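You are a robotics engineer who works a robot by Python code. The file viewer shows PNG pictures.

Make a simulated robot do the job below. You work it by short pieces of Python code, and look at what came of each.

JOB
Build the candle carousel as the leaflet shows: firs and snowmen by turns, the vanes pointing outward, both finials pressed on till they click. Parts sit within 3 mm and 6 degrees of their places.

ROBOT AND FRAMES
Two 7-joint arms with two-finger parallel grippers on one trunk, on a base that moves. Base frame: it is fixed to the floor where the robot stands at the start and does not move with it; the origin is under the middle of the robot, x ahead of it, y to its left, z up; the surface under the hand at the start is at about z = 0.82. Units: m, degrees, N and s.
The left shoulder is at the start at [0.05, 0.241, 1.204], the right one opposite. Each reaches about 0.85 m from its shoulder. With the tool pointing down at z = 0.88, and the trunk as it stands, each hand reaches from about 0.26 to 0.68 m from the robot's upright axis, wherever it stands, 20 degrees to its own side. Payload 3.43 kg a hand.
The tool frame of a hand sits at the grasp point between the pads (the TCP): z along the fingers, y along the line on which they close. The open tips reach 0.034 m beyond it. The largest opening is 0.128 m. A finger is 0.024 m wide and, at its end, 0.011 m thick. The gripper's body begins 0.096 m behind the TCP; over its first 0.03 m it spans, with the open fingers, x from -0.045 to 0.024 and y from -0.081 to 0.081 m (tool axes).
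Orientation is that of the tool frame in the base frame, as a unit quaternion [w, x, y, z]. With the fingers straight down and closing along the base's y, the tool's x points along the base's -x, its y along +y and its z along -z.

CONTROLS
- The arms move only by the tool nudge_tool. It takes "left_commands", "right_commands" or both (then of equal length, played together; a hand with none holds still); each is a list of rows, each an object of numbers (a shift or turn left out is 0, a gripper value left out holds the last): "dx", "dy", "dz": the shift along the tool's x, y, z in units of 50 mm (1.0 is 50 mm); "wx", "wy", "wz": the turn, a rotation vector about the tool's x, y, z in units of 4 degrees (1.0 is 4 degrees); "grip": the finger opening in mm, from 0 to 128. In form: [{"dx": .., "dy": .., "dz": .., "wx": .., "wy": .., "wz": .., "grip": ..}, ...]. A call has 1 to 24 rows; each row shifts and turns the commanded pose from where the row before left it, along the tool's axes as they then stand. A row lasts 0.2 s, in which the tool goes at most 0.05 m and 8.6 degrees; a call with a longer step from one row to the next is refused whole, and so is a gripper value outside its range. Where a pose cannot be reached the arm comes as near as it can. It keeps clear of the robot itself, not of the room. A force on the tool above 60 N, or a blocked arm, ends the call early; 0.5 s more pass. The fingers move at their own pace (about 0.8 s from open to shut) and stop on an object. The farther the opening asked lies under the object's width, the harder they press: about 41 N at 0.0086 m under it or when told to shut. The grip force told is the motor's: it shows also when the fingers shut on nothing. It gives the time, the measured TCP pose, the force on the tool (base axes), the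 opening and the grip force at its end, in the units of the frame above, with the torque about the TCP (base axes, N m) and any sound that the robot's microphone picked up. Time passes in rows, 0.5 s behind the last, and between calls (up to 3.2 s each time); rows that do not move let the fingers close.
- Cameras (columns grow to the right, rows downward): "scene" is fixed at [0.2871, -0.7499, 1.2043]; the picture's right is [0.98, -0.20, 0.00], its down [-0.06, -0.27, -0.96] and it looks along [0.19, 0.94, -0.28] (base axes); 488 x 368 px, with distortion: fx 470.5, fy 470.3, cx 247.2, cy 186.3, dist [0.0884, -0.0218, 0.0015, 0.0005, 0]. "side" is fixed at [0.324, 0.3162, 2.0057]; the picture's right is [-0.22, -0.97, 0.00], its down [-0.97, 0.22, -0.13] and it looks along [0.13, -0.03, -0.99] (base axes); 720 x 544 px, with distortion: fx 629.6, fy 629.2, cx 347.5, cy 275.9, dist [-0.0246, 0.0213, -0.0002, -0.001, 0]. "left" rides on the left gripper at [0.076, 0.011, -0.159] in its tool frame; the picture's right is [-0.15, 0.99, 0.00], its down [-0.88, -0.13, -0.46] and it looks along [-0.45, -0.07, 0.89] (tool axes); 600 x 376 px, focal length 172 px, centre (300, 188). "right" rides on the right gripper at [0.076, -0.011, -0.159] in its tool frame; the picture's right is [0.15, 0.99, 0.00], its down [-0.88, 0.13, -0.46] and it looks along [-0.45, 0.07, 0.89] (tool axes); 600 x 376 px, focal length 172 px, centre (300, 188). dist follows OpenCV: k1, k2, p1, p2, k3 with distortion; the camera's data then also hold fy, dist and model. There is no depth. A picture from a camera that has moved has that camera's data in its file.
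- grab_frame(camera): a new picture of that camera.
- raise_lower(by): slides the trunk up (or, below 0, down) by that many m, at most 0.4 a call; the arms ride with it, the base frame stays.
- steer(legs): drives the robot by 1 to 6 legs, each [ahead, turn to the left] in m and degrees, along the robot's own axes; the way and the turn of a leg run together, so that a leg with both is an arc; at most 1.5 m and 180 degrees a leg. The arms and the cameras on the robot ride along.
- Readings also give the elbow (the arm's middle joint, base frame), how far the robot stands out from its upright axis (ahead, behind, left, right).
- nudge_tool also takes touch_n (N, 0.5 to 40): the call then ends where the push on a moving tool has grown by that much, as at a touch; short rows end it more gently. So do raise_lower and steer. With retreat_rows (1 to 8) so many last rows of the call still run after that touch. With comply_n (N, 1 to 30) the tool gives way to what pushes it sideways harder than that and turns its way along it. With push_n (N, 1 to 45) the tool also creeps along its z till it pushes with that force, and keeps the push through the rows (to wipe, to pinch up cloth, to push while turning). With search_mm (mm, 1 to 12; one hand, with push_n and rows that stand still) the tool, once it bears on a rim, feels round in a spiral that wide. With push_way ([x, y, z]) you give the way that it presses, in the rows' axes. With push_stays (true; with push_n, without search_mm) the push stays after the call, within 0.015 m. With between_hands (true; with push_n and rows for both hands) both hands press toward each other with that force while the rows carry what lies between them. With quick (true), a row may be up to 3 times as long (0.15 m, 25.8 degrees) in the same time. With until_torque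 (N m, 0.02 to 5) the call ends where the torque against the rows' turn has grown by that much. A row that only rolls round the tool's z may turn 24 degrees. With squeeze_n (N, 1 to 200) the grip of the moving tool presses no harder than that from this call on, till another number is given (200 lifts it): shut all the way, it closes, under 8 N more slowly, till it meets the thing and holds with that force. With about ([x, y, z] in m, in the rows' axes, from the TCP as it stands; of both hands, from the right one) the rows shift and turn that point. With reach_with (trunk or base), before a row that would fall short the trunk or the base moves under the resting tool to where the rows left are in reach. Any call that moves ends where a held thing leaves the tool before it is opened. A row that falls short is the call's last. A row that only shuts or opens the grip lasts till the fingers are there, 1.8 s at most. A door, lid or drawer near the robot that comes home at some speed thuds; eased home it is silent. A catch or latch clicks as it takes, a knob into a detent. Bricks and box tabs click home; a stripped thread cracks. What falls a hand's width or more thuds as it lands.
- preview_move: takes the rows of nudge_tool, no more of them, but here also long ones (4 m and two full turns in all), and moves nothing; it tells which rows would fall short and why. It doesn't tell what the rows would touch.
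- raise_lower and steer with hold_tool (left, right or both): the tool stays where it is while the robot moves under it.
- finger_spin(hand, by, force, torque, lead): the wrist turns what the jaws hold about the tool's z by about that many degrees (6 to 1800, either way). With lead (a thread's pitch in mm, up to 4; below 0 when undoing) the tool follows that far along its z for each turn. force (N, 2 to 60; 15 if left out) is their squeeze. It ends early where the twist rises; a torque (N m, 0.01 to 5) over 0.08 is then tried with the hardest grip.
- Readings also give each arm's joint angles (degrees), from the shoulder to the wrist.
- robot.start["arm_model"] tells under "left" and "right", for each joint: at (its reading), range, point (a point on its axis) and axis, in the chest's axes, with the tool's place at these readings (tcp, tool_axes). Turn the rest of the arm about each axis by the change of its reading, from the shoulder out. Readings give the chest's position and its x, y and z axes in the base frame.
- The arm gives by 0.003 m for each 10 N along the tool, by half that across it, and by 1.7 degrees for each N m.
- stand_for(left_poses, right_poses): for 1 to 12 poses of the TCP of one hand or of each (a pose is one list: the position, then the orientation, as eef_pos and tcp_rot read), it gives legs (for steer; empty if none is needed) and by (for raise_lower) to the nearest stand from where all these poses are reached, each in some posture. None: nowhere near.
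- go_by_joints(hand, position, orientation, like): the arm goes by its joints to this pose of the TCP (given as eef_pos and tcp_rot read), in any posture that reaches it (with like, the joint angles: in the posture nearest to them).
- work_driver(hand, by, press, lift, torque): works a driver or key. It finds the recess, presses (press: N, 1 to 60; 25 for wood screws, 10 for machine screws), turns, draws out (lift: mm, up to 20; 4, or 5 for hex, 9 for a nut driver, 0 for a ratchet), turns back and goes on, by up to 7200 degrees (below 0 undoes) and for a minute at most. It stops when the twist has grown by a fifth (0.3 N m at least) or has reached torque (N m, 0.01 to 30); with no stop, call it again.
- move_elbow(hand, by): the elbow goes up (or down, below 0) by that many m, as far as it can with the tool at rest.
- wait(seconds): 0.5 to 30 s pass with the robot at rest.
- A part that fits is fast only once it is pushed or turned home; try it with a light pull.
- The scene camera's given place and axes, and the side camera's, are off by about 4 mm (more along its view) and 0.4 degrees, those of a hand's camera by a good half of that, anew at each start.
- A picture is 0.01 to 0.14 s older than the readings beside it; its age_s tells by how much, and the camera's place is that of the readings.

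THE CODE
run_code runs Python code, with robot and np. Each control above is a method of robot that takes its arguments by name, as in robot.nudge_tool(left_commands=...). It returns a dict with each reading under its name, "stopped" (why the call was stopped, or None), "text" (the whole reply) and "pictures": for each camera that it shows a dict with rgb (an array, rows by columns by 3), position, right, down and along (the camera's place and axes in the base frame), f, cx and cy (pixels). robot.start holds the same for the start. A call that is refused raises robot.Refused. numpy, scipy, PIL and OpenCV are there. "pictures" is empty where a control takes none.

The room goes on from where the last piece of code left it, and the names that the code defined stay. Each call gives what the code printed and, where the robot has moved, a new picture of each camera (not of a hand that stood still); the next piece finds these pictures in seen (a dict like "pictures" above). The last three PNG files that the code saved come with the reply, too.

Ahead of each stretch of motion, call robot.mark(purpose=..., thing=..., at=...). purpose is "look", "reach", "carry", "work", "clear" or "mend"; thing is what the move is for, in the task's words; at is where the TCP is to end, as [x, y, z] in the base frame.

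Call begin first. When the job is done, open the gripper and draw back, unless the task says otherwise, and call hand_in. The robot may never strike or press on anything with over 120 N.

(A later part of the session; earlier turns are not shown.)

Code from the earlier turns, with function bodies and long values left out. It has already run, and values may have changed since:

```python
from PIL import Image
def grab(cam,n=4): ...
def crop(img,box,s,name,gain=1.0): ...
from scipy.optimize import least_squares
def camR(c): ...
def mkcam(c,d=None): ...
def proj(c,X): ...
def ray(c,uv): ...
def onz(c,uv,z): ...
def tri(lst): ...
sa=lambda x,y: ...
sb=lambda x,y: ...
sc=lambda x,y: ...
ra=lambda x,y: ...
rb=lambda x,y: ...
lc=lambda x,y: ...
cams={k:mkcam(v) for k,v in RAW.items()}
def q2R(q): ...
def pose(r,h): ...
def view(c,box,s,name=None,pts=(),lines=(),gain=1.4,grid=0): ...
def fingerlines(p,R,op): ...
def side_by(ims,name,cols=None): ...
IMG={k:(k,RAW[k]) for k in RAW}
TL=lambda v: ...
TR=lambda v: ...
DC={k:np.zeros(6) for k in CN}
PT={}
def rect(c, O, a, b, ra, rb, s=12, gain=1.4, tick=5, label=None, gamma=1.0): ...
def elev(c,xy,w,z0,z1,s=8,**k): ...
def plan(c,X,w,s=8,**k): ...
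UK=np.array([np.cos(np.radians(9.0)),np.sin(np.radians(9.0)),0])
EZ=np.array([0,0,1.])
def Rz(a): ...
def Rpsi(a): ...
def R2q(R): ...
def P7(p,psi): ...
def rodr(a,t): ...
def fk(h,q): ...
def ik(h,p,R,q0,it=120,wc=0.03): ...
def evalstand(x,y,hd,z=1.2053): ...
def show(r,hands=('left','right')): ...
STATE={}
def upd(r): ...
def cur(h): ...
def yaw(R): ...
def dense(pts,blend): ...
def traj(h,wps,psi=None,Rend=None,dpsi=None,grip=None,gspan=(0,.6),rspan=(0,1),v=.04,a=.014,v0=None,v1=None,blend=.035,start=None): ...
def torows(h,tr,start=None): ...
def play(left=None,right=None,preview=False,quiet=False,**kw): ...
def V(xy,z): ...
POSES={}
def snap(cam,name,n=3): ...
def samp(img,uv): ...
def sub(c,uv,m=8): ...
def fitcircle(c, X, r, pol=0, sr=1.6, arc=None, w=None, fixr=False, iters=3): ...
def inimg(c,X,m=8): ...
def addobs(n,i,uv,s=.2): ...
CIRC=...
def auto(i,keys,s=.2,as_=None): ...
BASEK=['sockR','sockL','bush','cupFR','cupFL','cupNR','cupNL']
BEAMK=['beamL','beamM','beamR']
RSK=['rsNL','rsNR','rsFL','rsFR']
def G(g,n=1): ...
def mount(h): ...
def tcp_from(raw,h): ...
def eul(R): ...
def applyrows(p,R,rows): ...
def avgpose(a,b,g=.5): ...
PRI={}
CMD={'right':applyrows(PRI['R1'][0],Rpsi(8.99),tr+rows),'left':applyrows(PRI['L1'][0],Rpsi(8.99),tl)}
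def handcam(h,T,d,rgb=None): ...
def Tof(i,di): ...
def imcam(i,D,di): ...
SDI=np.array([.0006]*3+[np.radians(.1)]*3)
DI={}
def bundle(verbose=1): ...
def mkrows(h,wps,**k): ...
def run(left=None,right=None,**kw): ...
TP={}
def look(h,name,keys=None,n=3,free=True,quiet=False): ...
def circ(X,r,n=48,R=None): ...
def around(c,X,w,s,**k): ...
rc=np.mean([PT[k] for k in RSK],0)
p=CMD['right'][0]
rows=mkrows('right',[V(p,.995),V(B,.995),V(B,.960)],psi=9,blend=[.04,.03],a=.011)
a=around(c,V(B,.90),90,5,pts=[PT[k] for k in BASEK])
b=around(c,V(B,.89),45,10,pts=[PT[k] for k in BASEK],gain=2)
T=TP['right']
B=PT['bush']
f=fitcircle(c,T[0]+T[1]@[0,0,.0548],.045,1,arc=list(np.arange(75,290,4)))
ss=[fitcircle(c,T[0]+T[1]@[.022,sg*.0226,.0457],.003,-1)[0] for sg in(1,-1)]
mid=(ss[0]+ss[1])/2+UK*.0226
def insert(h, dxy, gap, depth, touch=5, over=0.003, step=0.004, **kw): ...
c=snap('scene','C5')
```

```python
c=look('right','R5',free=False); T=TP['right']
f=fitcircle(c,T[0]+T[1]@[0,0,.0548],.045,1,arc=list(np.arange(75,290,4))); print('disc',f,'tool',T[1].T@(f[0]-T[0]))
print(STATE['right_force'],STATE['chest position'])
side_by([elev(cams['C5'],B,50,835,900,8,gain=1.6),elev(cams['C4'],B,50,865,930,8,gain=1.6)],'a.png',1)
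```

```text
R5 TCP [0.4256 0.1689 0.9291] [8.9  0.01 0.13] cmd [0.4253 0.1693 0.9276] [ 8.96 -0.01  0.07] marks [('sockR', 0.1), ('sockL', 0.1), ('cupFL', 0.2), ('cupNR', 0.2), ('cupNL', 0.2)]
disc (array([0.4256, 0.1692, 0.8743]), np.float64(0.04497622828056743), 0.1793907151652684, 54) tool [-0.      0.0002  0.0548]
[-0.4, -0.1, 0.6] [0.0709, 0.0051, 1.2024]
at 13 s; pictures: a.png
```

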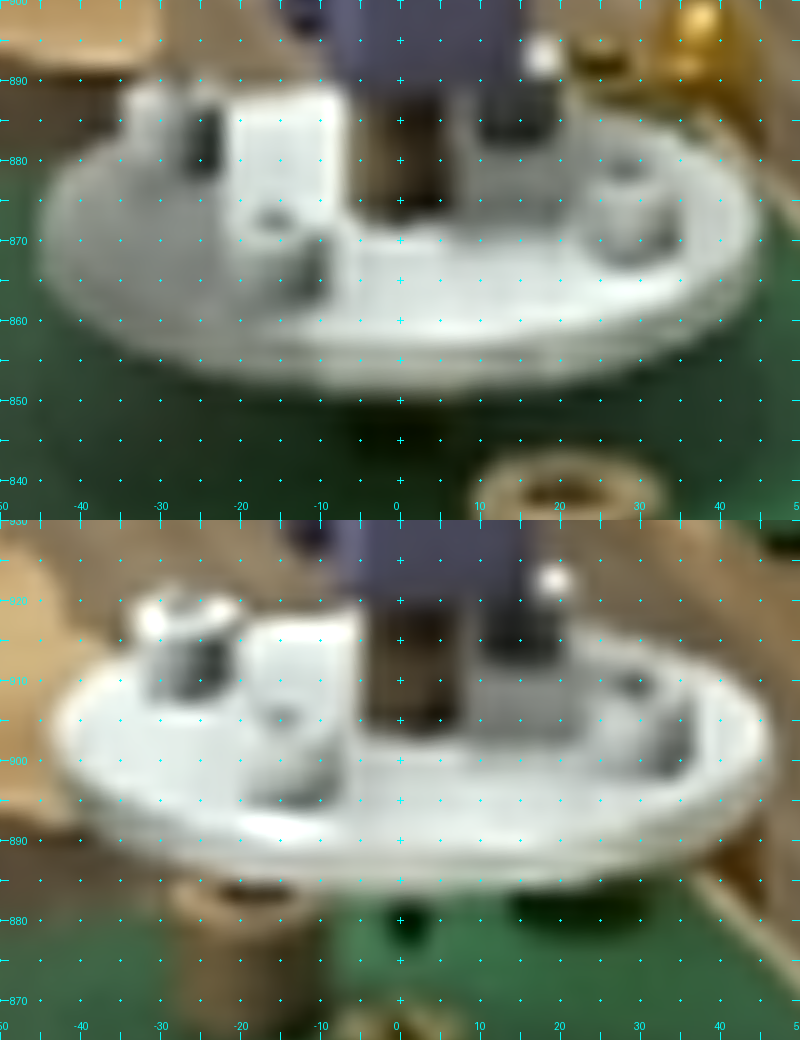

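```python
l2=lambda x,y:(cams['L2'],(130+x/4.5,y/4.5))
rackNR=tri([l2(559,666),(cams['side'],sb(794,266)[1]),(cams['right'],rb(283,712)[1])]); rackNL=tri([l2(1170,570),(cams['side'],sb(207,502)[1]),(cams['right'],rb(857,706)[1])])
print('rack',rackNR,rackNL)
FIG={'snow1':PT['snow1'][:2].copy(),'snow2':PT['snow2'][:2].copy(),'fir1':(PT['snow1'][:2]+PT['snow2'][:2])/2}
FIG['fir2']=FIG['snow2']+(FIG['snow2']-FIG['fir1'])
for k in FIG:
    for i in('side','L2'):
        f=fitcircle(cams[i],V(FIG[k],.847),.0105,-1 if 'fir' in k else 1,w=[1,0,0] if 'fir' in k else [0,0,1]); print(k,i,FIG[k],f)
side_by([elev(cams['scene'],FIG[k],18,825,885,11,gain=1.8) for k in('snow1','fir1','snow2','fir2')]+[elev(cams['R4'],FIG['snow2'],18,825,885,11,gain=1.8)],'a.png')
side_by([plan(cams[i],V(FIG[k],.847),18,10,gain=1.5) for i in('side','L2') for k in('snow1','fir1','snow2','fir2')],'b.png',4)
view(cams['side'],(130,70,215,160),14,'c.png',gain=1.1)
```

```text
rack [0.5337 0.3638 0.8387] [0.4954 0.5949 0.8404]
snow1 side [0.5427 0.3861] (array([0.5425, 0.3854, 0.847 ]), np.float64(0.010155902103474635), 0.2660295262888594, 44)
snow1 L2 [0.5427 0.3861] (array([0.544 , 0.3855, 0.847 ]), np.float64(0.011485467711495865), 0.31397113218626577, 42)
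snow2 side [0.5217 0.5132] (array([0.5221, 0.5136, 0.847 ]), np.float64(0.010522032017416786), 0.40229437927732614, 47)
snow2 L2 [0.5217 0.5132] (array([0.5222, 0.5137, 0.847 ]), np.float64(0.010604498141818745), 0.3896980272413694, 40)
fir1 side [0.5322 0.4497] (array([0.5327, 0.4499, 0.847 ]), np.float64(0.010927888043869962), 0.2578374617451552, 48)
fir1 L2 [0.5322 0.4497] (array([0.5331, 0.45  , 0.847 ]), np.float64(0.010990276198903996), 0.2387500836194497, 48)
fir2 side [0.5113 0.5767] (array([0.5116, 0.5777, 0.847 ]), np.float64(0.011023300157199397), 0.283342083752641, 48)
fir2 L2 [0.5113 0.5767] (array([0.5117, 0.5776, 0.847 ]), np.float64(0.010737350385068904), 0.4111274180018898, 39)
at 13 s; pictures: a.png, b.png, c.png
```

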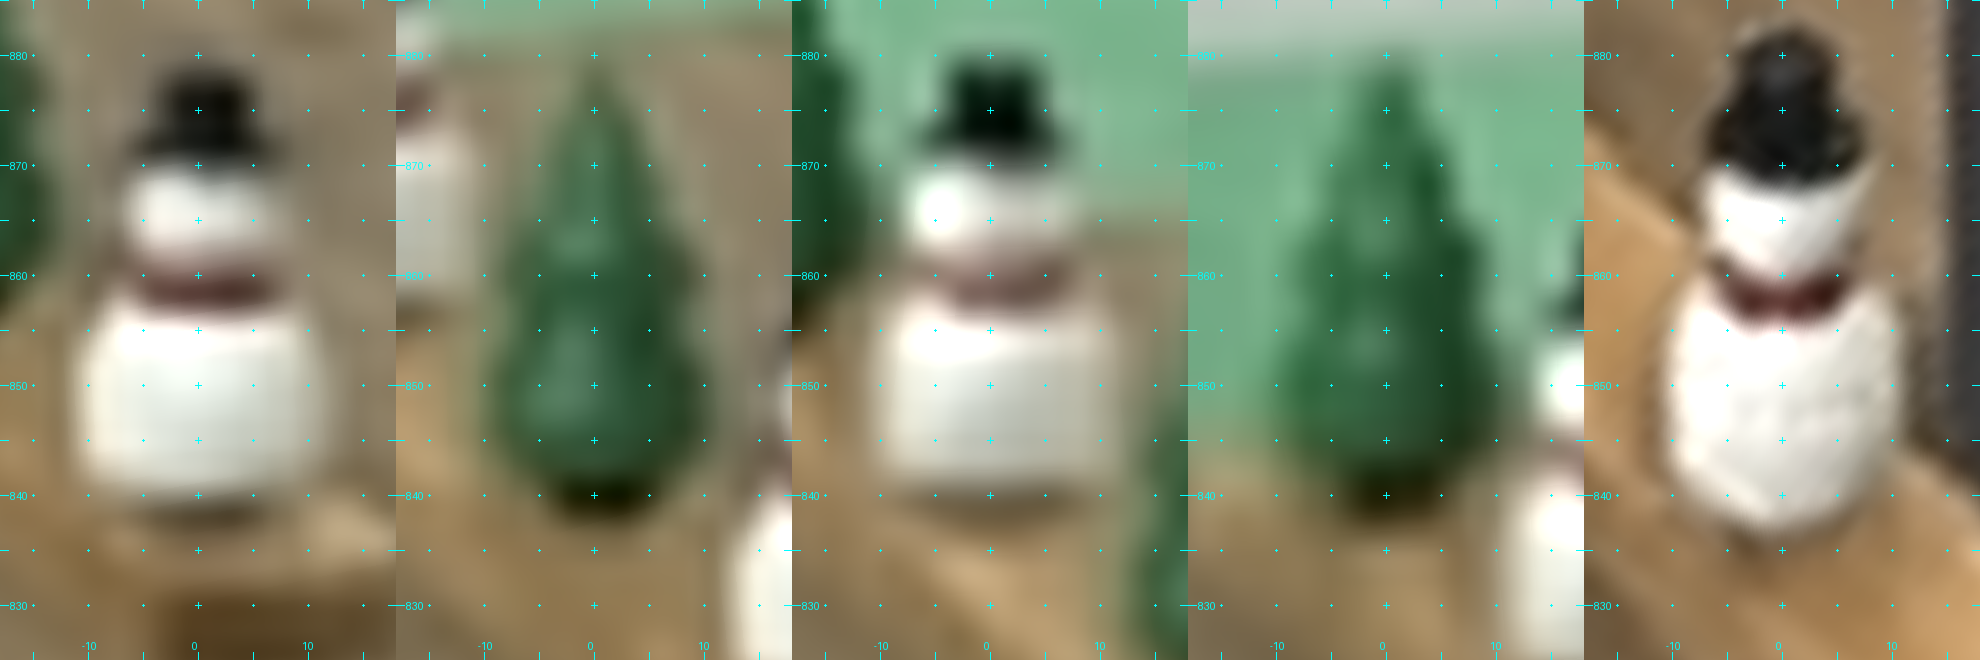

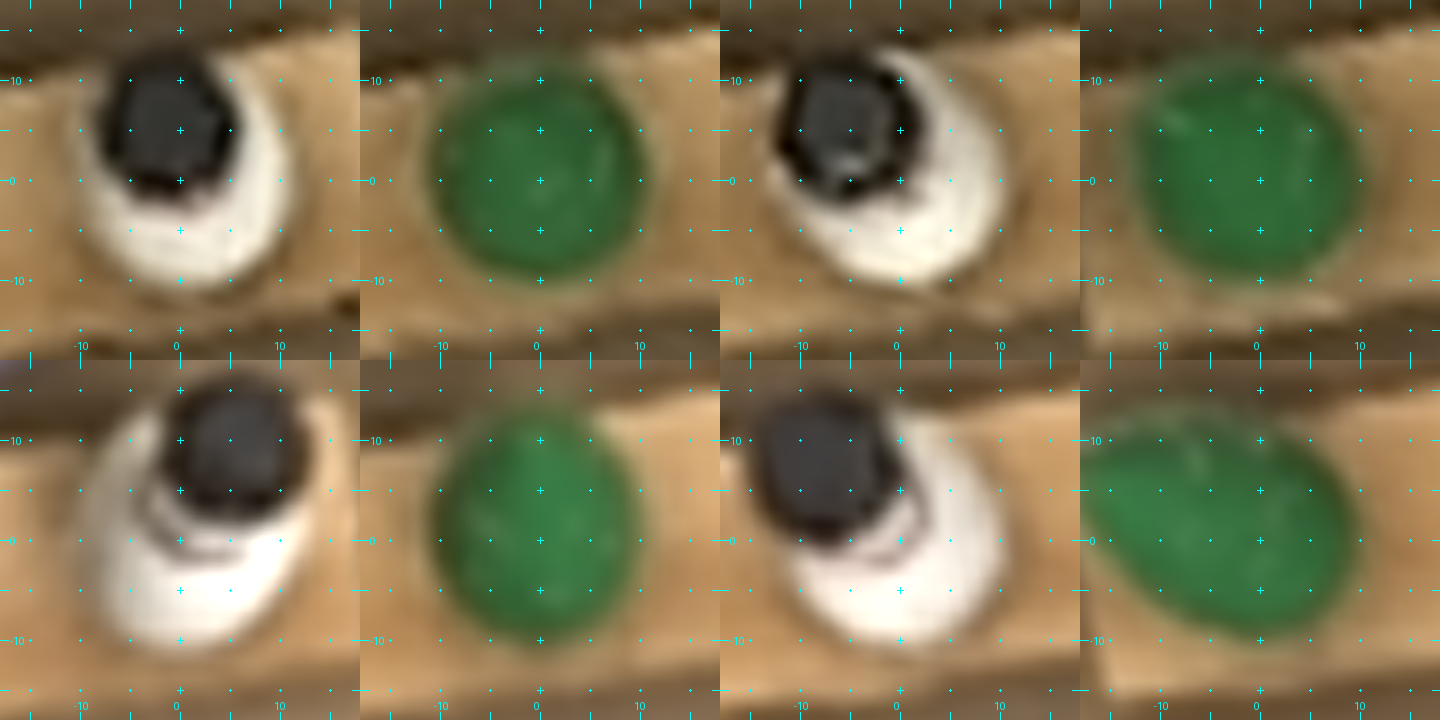

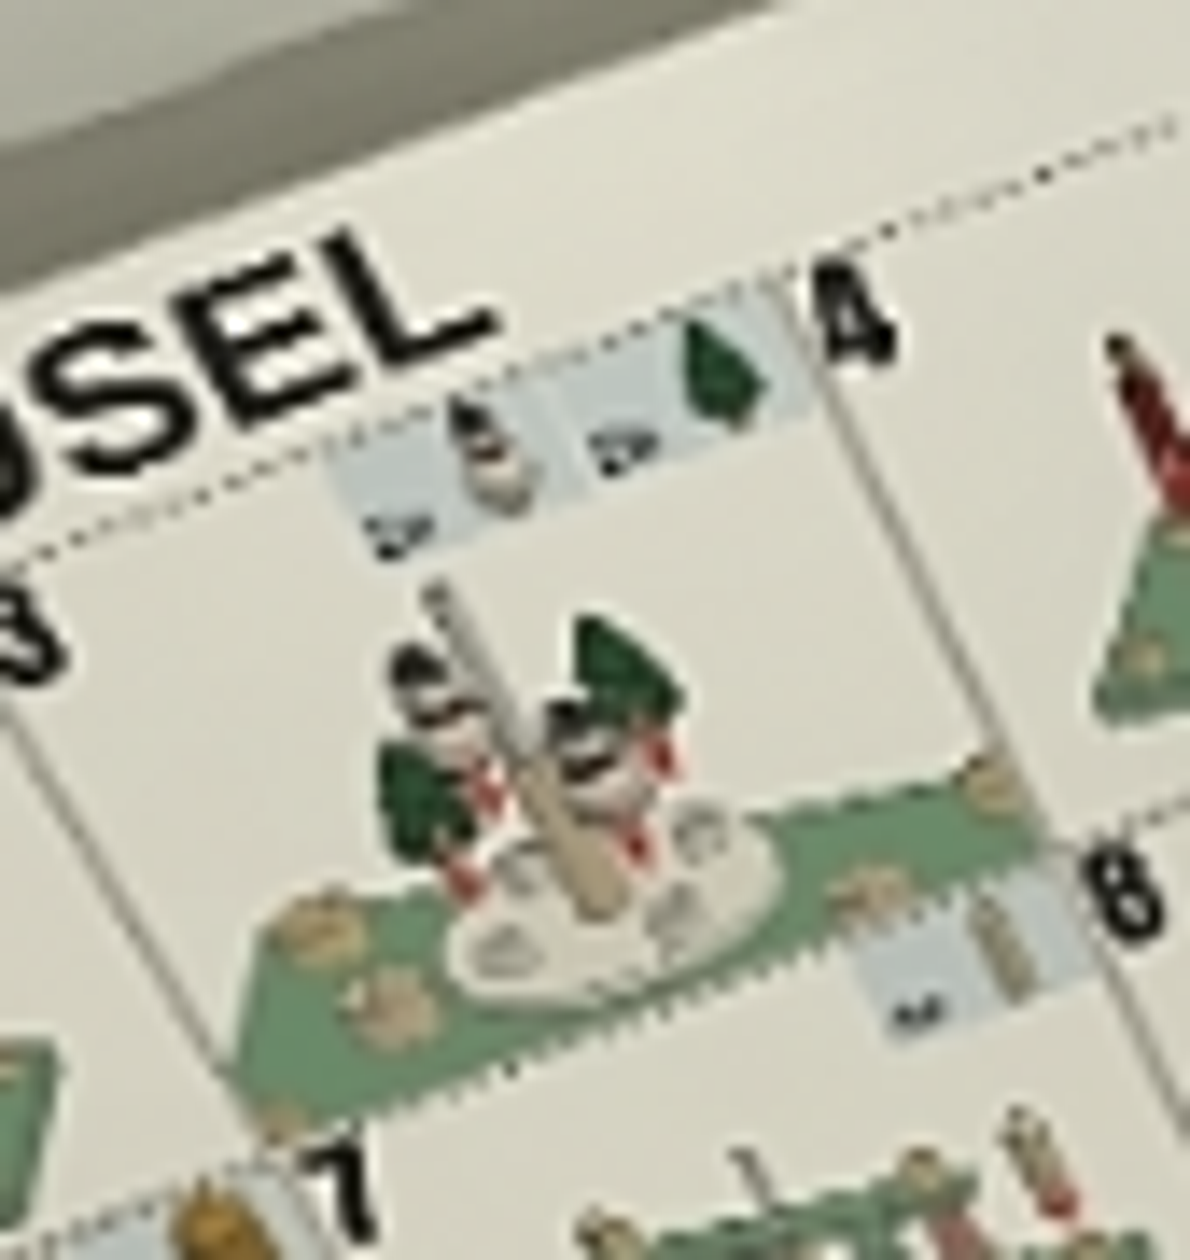

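```python
FIG['fir1']=np.array([.5327,.4499]); FIG['fir2']=np.array([.5116,.5777]); FIG['snow1']=np.array([.5429,.3857]); FIG['snow2']=np.array([.5221,.5136])
CMD['right']=(V(CMD['right'][0],.9276),CMD['right'][1])
p=CMD['right'][0]; PR=PT['pilR']
robot.mark(purpose='clear',thing='rotor',at=V(PR,1.0).tolist())
rows=G(40)+mkrows('right',[V(p,1.055),V(PR,1.04),V(PR,1.0)],psi=9,blend=[.03,.03])
r=run(right=rows)
robot.mark(purpose='reach',thing='fir',at=V(FIG['fir1'],.876).tolist())
rows=mkrows('left',[V(FIG['fir1'],.90)],psi=9,grip=36,v=.03,a=.012)
r=run(left=rows)
c=look('left','L3',keys=BASEK+BEAMK); T=TP['left']
f=fitcircle(c,V(FIG['fir1'],.847),.0108,-1,w=[1,0,0],arc=np.arange(60,300,5)); print(f)
a=around(c,V(FIG['fir1'],.86),50,8,lines=fingerlines(*T,STATE['left_opening'])+[circ(V(FIG['fir1'],.847),.0108)])
look('right','R6',keys=['sockR','sockL','cupFR','cupNR','cupFL','cupNL'])
c=snap('side','S6'); b=plan(c,V(B,.8835),60,6.6)
side_by([a,b],'a.png')
c=snap('scene','C6'); elev(c,B,55,835,1000,6,gain=1.6).save('b.png')
```

```text
t 16.6 stopped: None
  right [ 0.4993 -0.0666  1.0012] yaw/pitch/roll [9.06 0.   0.  ] F [0.1, 0.1, 1.0] T [0.01, -0.04, -0.01] open 0.0399 gf 0.0 q [90.0, 38.3, -84.2, 111.2, -87.9, 95.6, -107.0]
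  > right joints allow a turn about the tool's z of: [280.0, -60.0]
t 17.9 stopped: None
  left [0.5319 0.447  0.8996] yaw/pitch/roll [ 8.95 -0.11 -0.01] F [-0.4, -0.1, 0.6] T [0.05, 0.01, 0.02] open 0.0361 gf 0.1 q [85.1, 53.3, -95.5, 79.3, 88.8, -80.1, 26.2]
  > left joints allow a turn about the tool's z of: [190.0, -140.0]
L3 TCP [0.532  0.4476 0.8996] [ 8.91 -0.14 -0.05] cmd [0.5326 0.4495 0.8999] [ 8.99 -0.02 -0.  ] marks [('sockL', 0.1), ('cupFL', 0.1), ('beamL', 0.1), ('beamM', 0.4), ('beamR', 0.1)]
(array([0.532, 0.45 , 0.847]), np.float64(0.010604472566217568), 0.19800377276300618, 48)
R6 TCP [ 0.4989 -0.067   1.0012] [ 8.97 -0.07 -0.17] cmd [ 0.4993 -0.0655  1.0002] [9.01 0.   0.  ] marks [('sockR', 0.1), ('sockL', 0.5), ('cupFR', 0.1), ('cupNR', 0.2), ('cupFL', 0.1), ('cupNL', 0.2)]
at 18 s; pictures: scene, right, left, side, a.png, b.png
```

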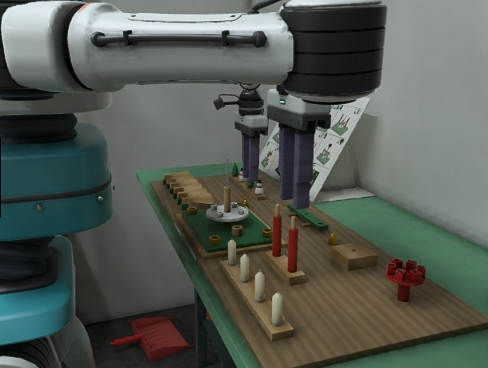

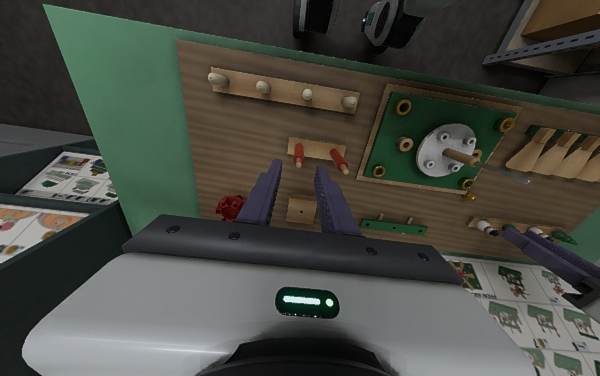

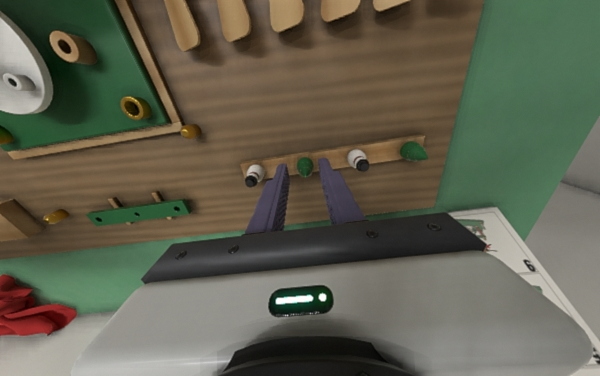

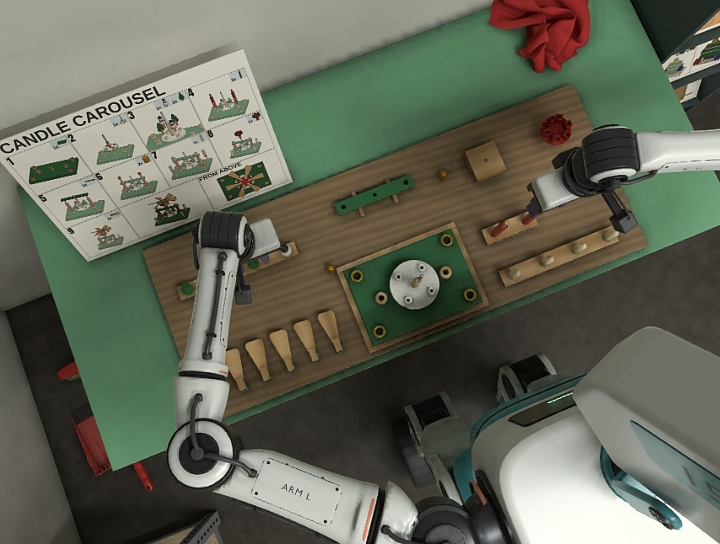

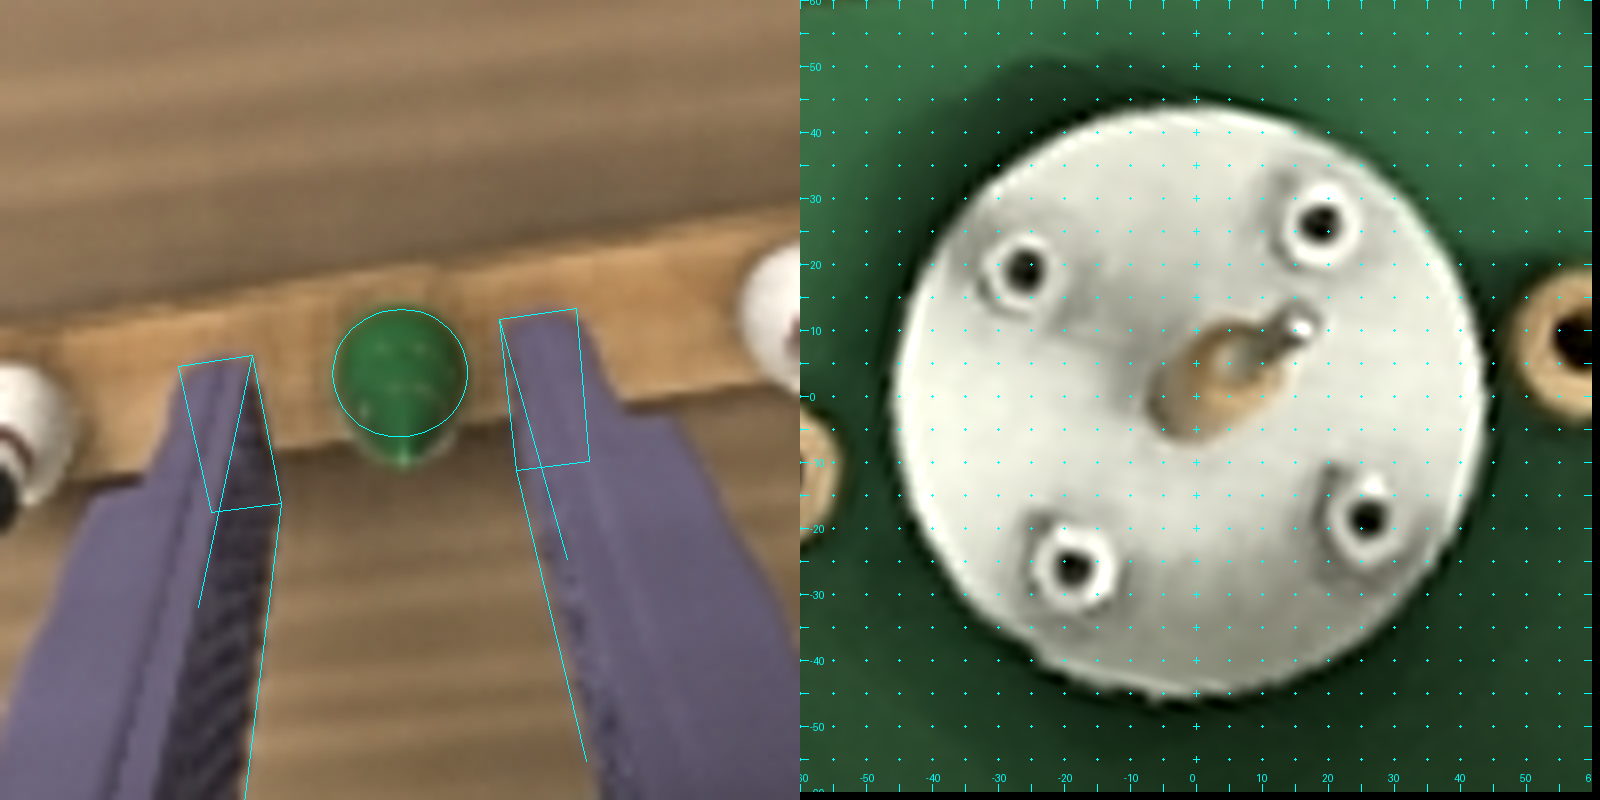

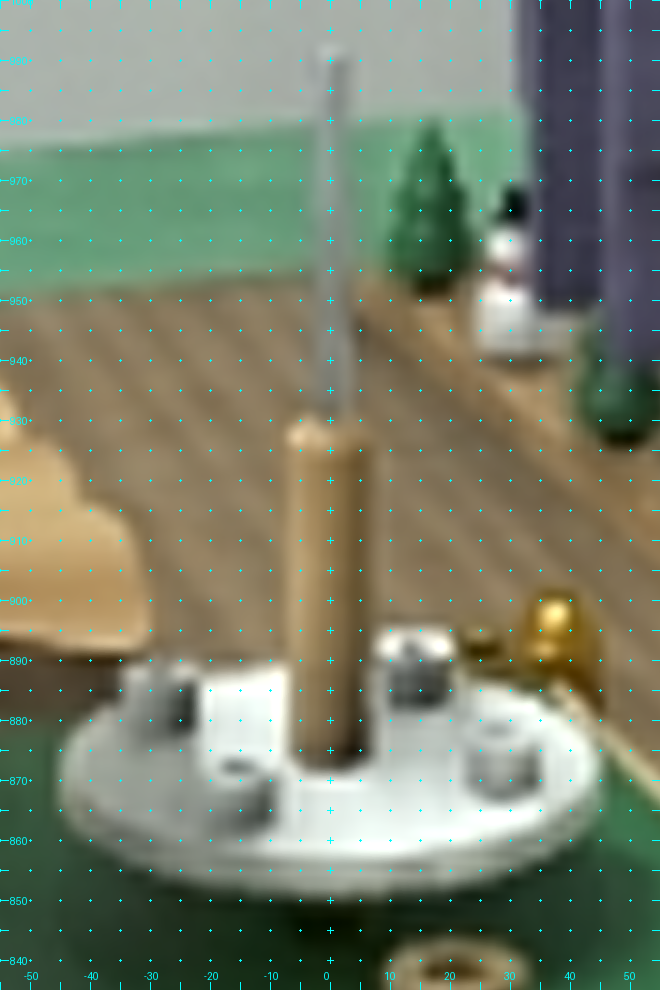

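```python
def goto_corr(h,X,grip=None,gain=1.0,v=.02,a=.008,**k):
    # rows that bring the measured TCP to X, sideways part first
    p=CMD[h][0]; d=np.array(X)-TP[h][0]; d[:2]*=gain
    return mkrows(h,[p+[d[0],d[1],d[2]*.45],p+d],grip=grip,v=v,a=a,blend=.01,**k)
robot.mark(purpose='reach',thing='fir',at=[.5324,.45,.876])
r=run(left=goto_corr('left',[.5324,.4500,.876])+G(0),squeeze_n=20)
c=look('left','L4',keys=BASEK+BEAMK,free=False); T=TP['left']
f=fitcircle(c,V(FIG['fir1'],.847),.0108,-1,w=[1,0,0],arc=np.arange(130,250,5),fixr=True); print(f,T[1].T@(f[0]-T[0]))
a=around(c,V(FIG['fir1'],.86),40,10,lines=fingerlines(*T,.021)+[circ(V(FIG['fir1'],.847),.0108)])
c=snap('scene','C7'); b=around(c,V(FIG['fir1'],.86),20,20,lines=fingerlines(*T,.021),gain=2)
side_by([a,b],'a.png')
ZR=.8835
def rotor_sockets(c,a0,keys=(0,1,2,3),ctr=None,z=None):
    out={}; ctr=PT['bush'] if ctr is None else ctr
    for k in keys:
        a=np.radians(a0+90*k); X=V(ctr[:2]+.032*np.array([np.cos(a),np.sin(a)]),z or ZR)
        f=fitcircle(c,X,.003,-1,sr=2); 
        if f: out[k]=f[0]; print('  sock',k,f[0],'r %.1f rms %.2f'%(f[1]*1e3,f[2]),'ang %.1f rad %.1f'%(np.degrees(np.arctan2(*(f[0]-ctr)[1::-1])),np.linalg.norm((f[0]-ctr)[:2])*1e3))
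    return out
s1=rotor_sockets(cams['S6'],54); s2=rotor_sockets(cams['R6'],54)
for k in s1: print(tri([(cams['S6'],proj(cams['S6'],s1[k])[0]),(cams['R6'],proj(cams['R6'],s2[k])[0])]))
```

```text
t 20.0 stopped: None
  left [0.5314 0.4506 0.8778] yaw/pitch/roll [ 8.83 -0.21 -0.25] F [-0.8, -2.5, 0.6] T [-0.05, 0.04, 0.05] open 0.0208 gf 17.6 q [82.4, 52.7, -95.6, 77.4, 88.2, -77.5, 25.0]
  > left joints allow a turn about the tool's z of: [190.0, -140.0]
L4 TCP [0.5322 0.451  0.8768] [ 8.85 -0.14 -0.18] cmd [0.5326 0.4512 0.8765] [ 8.95 -0.08 -0.05] marks [('sockL', 0.1), ('cupFL', 0.2), ('beamL', 0.1), ('beamM', 0.2), ('beamR', 0.1)]
(array([0.5322, 0.4511, 0.847 ]), 0.0108, 0.14177641662771165, 24) [0.     0.0002 0.0298]
  sock 0 [0.4449 0.1955 0.8835] r 3.1 rms 0.10 ang 53.9 rad 32.2
  sock 1 [0.3996 0.188  0.8835] r 2.8 rms 0.06 ang 144.9 rad 32.1
  sock 2 [0.4074 0.1435 0.8835] r 2.8 rms 0.07 ang -125.4 rad 32.0
  sock 3 [0.452  0.1507 0.8835] r 3.0 rms 0.07 ang -35.9 rad 32.2
  sock 0 [0.4445 0.1955 0.8835] r 3.1 rms 0.08 ang 54.5 rad 31.9
  sock 1 [0.4    0.1882 0.8835] r 3.0 rms 0.13 ang 144.3 rad 31.9
  sock 2 [0.4073 0.1435 0.8835] r 3.0 rms 0.10 ang -125.6 rad 32.1
  sock 3 [0.4517 0.1506 0.8835] r 2.9 rms 0.17 ang -36.3 rad 32.0
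[0.4446 0.1955 0.8835]
[0.3998 0.1881 0.8836]
[0.4073 0.1435 0.8835]
[0.4518 0.1506 0.8835]
at 20 s; pictures: scene, left, side, a.png
```

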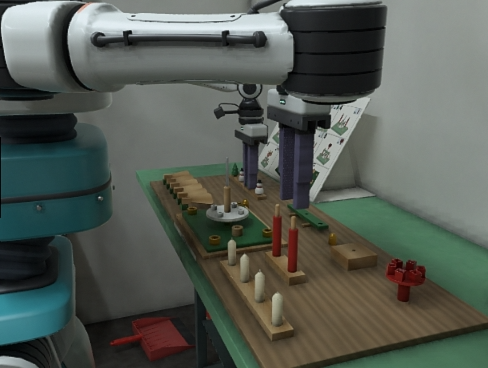

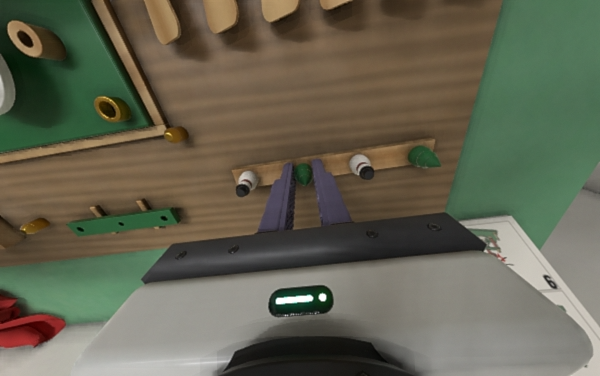

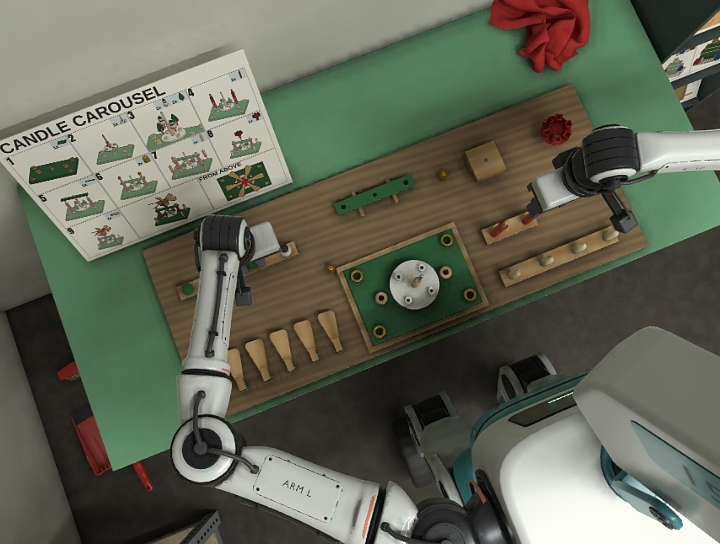

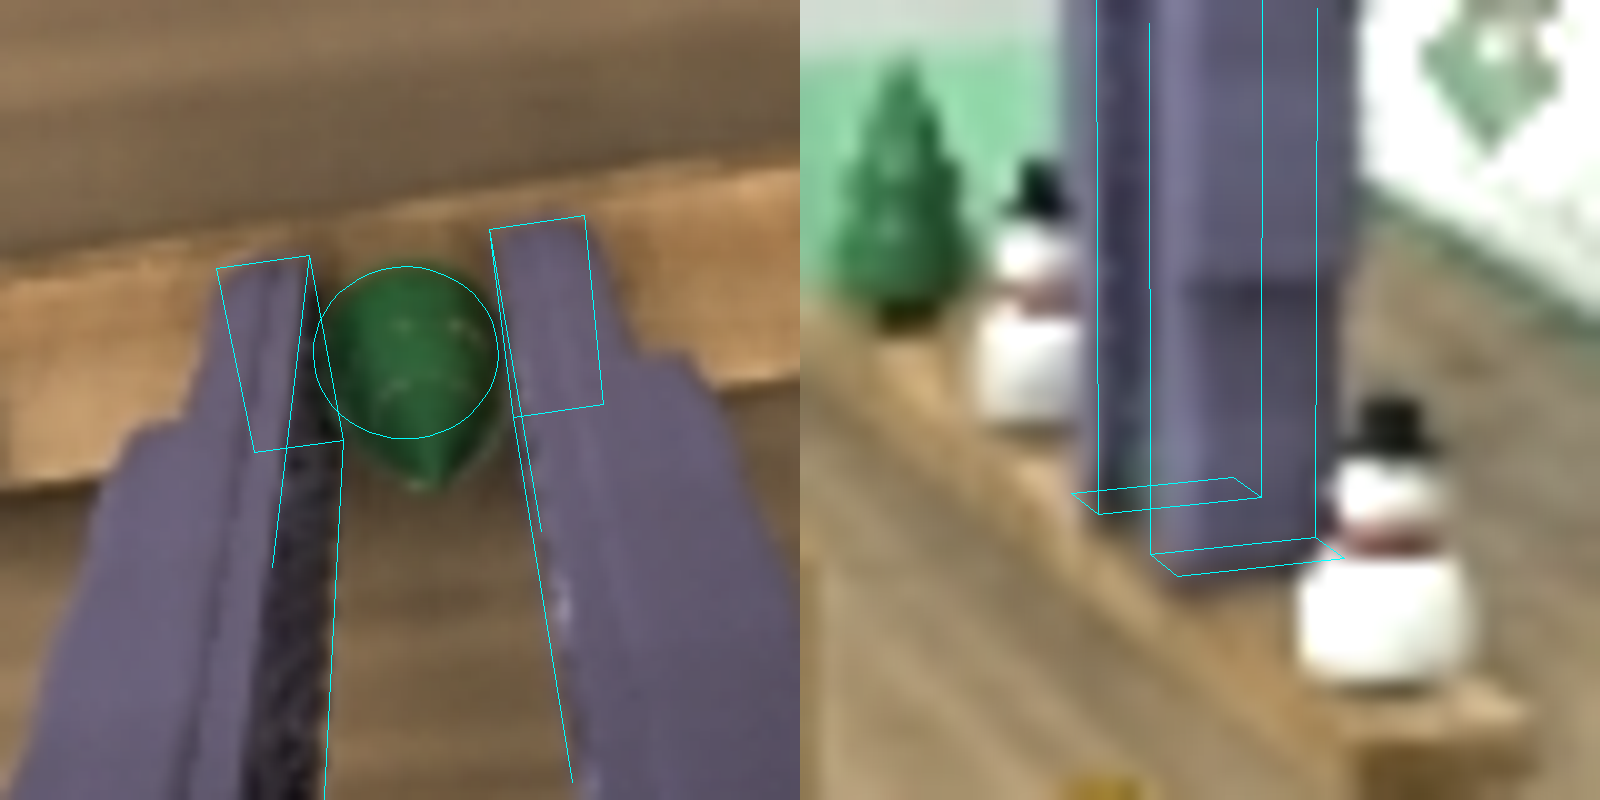

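```python
SOCK={'FL':np.array([.4446,.1955,ZR]),'NL':np.array([.3998,.1881,ZR]),'NR':np.array([.4073,.1435,ZR]),'FR':np.array([.4518,.1506,ZR])}
def dirv(a): return np.array([np.cos(np.radians(a)),np.sin(np.radians(a)),0])
p=CMD['left'][0]; S=SOCK['FR']
robot.mark(purpose='carry',thing='fir',at=V(S,.94).tolist())
rows=mkrows('left',[V(p,.965),V(S+dirv(0)*.075,.965),V(S,.955),V(S,.94)],psi=-12,blend=[.05,.04,.012],rspan=(.15,.8),a=.012)
r=run(left=rows)
c=look('left','L5'); T=TP['left']
ax=lambda T,z0,z1:np.array([T[0]+T[1]@[0,0,z0],T[0]+T[1]@[0,0,z1]])
a=around(c,V(S,.90),50,8,lines=fingerlines(*T,.021)+[circ(T[0]+T[1]@[0,0,.0298],.0108),ax(T,-.003,.0298)],pts=list(SOCK.values()))
c=snap('scene','C8'); b=elev(c,S,30,870,940,11,gain=1.6)
c=look('right','R7',keys=['sockR','cupFR','cupNR','cupNL'],free=False); d=elev(c,S,30,870,940,11,gain=1.6)
side_by([a,b,d],'a.png')
```

```text
t 23.2 stopped: None
  left [0.4508 0.1504 0.9418] yaw/pitch/roll [-11.82  -0.04  -0.34] F [0.4, -0.1, -0.4] T [-0.01, 0.01, 0.01] open 0.0208 gf 17.2 q [91.1, 29.4, -95.5, 109.8, 89.4, -84.8, 59.5]
  > left joints allow a turn about the tool's z of: [230.0, -110.0]
L5 TCP [0.4516 0.1503 0.9412] [-11.82  -0.02  -0.3 ] cmd [0.4516 0.1506 0.9403] [-11.97  -0.01  -0.05] marks [('sockR', 0.1), ('sockL', 0.1), ('cupFL', 0.1), ('cupNR', 0.1), ('cupNL', 0.1)]
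R7 TCP [ 0.4993 -0.0671  1.001 ] [ 8.92 -0.07 -0.19] cmd [ 0.4992 -0.066   1.0005] [ 9.   -0.02 -0.05] marks [('sockR', 0.0), ('cupFR', 0.0), ('cupNR', 0.1), ('cupNL', 0.2)]
at 23 s; pictures: scene, left, side
```

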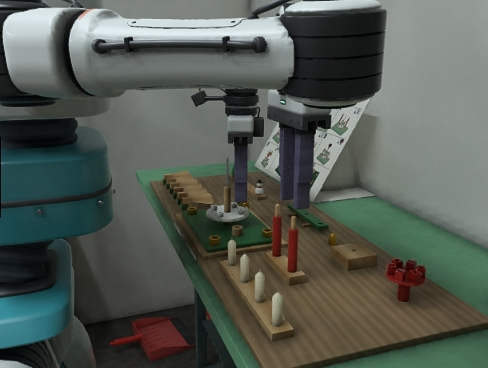

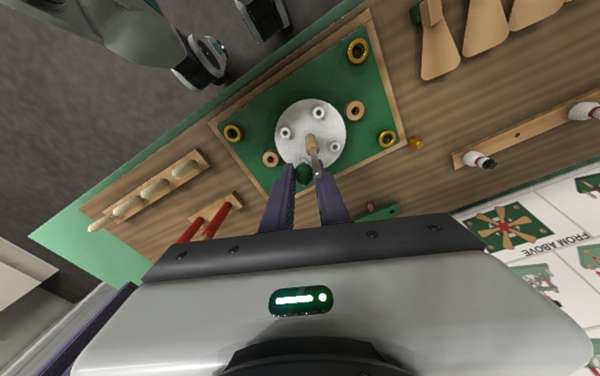

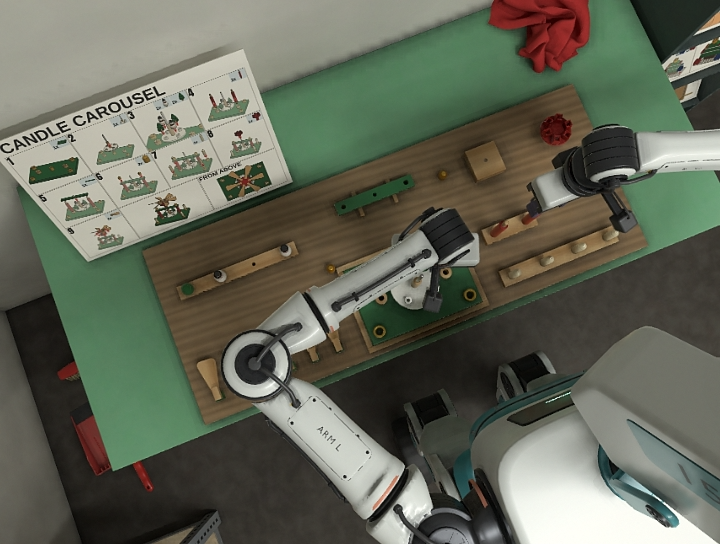

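View /workdir/runs/start0/a.png

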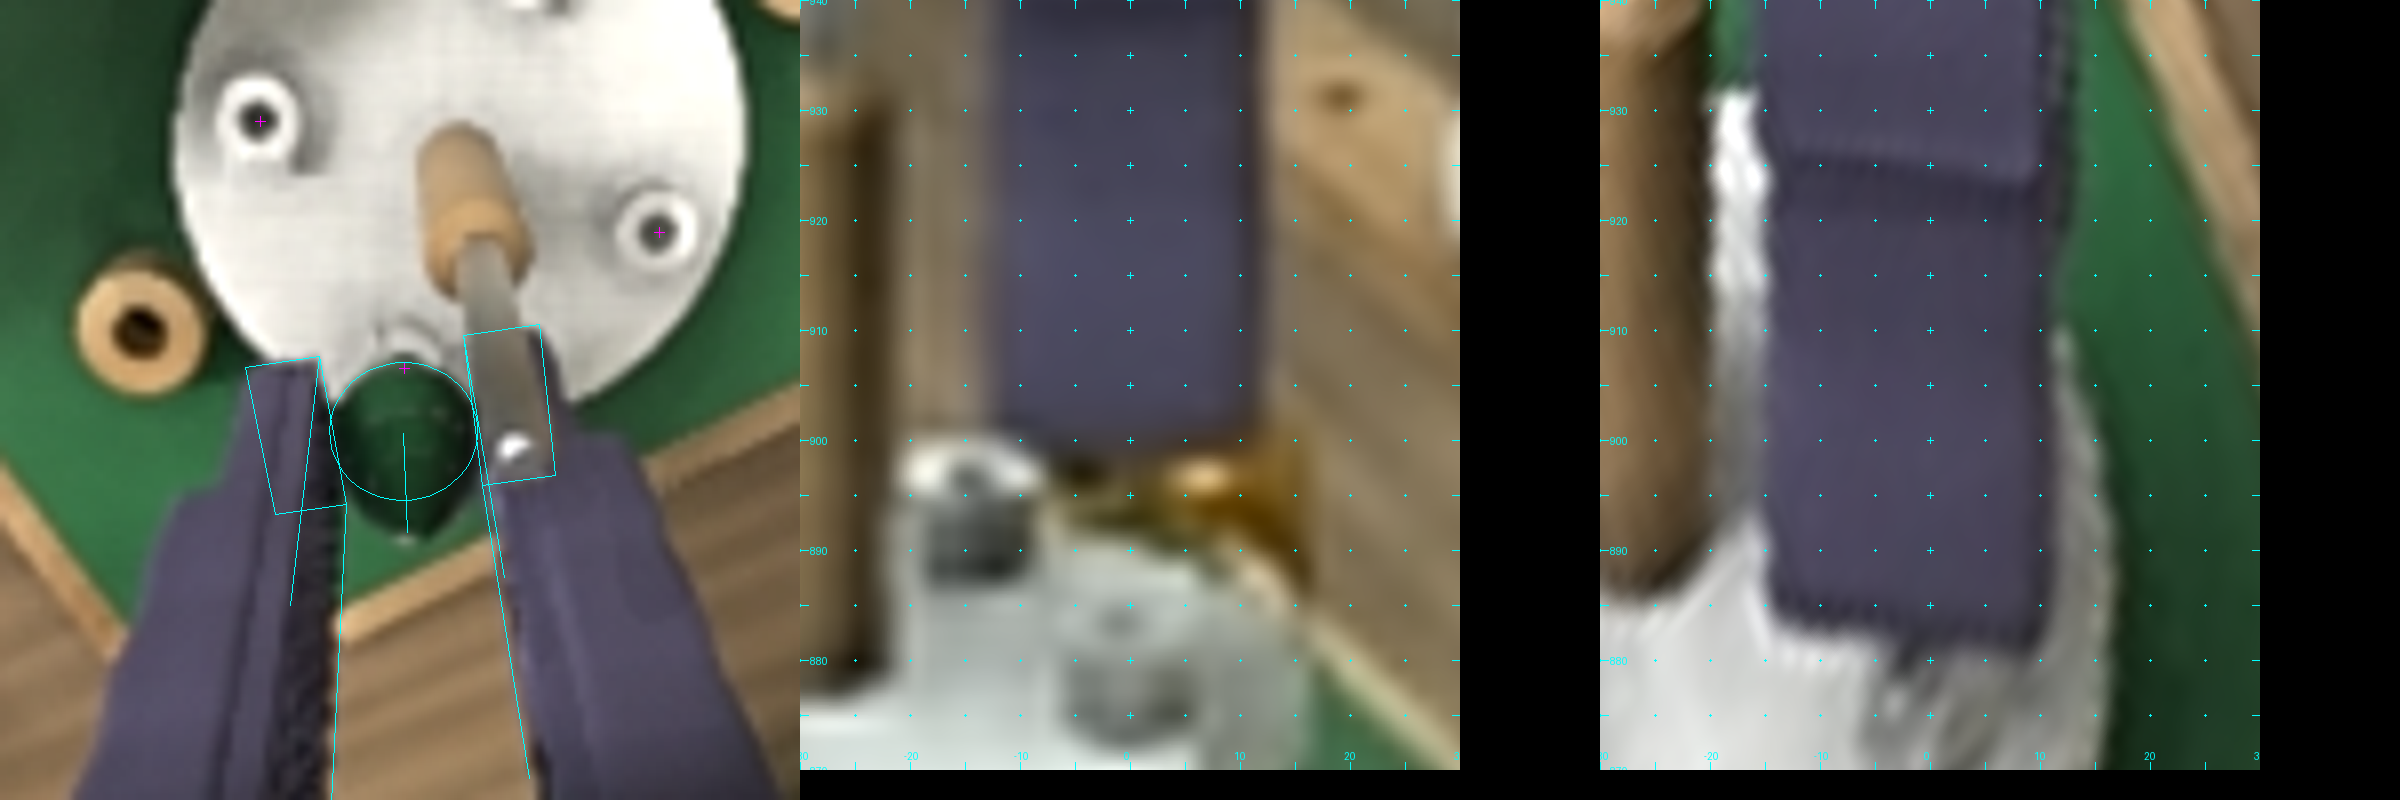

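```python
_sb=side_by
def side_by(ims,name,cols=None):
    cols=cols or len(ims); rows=[ims[i:i+cols] for i in range(0,len(ims),cols)]
    W=max(sum(i.width for i in r) for r in rows); H=sum(max(i.height for i in r) for r in rows)
    o=Image.new('RGB',(W,H)); y=0
    for r in rows:
        x=0
        for i in r: o.paste(i,(x,y)); x+=i.width
        y+=max(i.height for i in r)
    if max(o.size)>1900: k=1900/max(o.size); o=o.resize((int(W*k),int(H*k)),Image.LANCZOS)
    o.save(name)
robot.mark(purpose='carry',thing='fir',at=V(S,.9208).tolist())
r=insert('left',[0.0001,0.0002],.012,.0084,touch=3,over=.003)
c=look('left','L6',free=False); T=TP['left']
a=around(c,V(S,.90),40,8,lines=fingerlines(*T,.021)+[circ(T[0]+T[1]@[0,0,.0298],.0108),ax(T,-.003,.0298)],pts=list(SOCK.values()),gain=2)
c=snap('scene','C9'); b=elev(c,S,30,870,930,10,gain=1.6)
side_by([a,b],'a.png')
```

```text
t 25.4 stopped: stopped in row 7 (left hand): the force on the tool changed by as much as was asked; the commanded pose now lies on the row's line, as far along as the tool got
  left [0.4521 0.1513 0.9199] yaw/pitch/roll [-11.82  -0.04  -0.34] F [0.4, 0.2, 0.5] T [0.03, -0.06, 0.01] open 0.0208 gf 17.0 q [88.8, 29.2, -96.9, 109.2, 86.6, -83.1, 59.3]
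  > left joints allow a turn about the tool's z of: [230.0, -110.0]
  > stopped in row 7 (left hand): the force on the tool changed by as much as was asked; the commanded pose now lies on the row's line, as far along as the tool got
  went down 21.3 mm (seat expected at 20.4)
L6 TCP [0.4527 0.1512 0.9195] [-11.84  -0.02  -0.31] cmd [0.4518 0.1509 0.9199] [-11.9   -0.02  -0.19] marks [('sockR', 0.1), ('sockL', 0.1), ('cupFL', 0.1), ('cupNR', 0.1), ('cupNL', 0.1)]
at 25 s; pictures: scene, left, side, a.png
```

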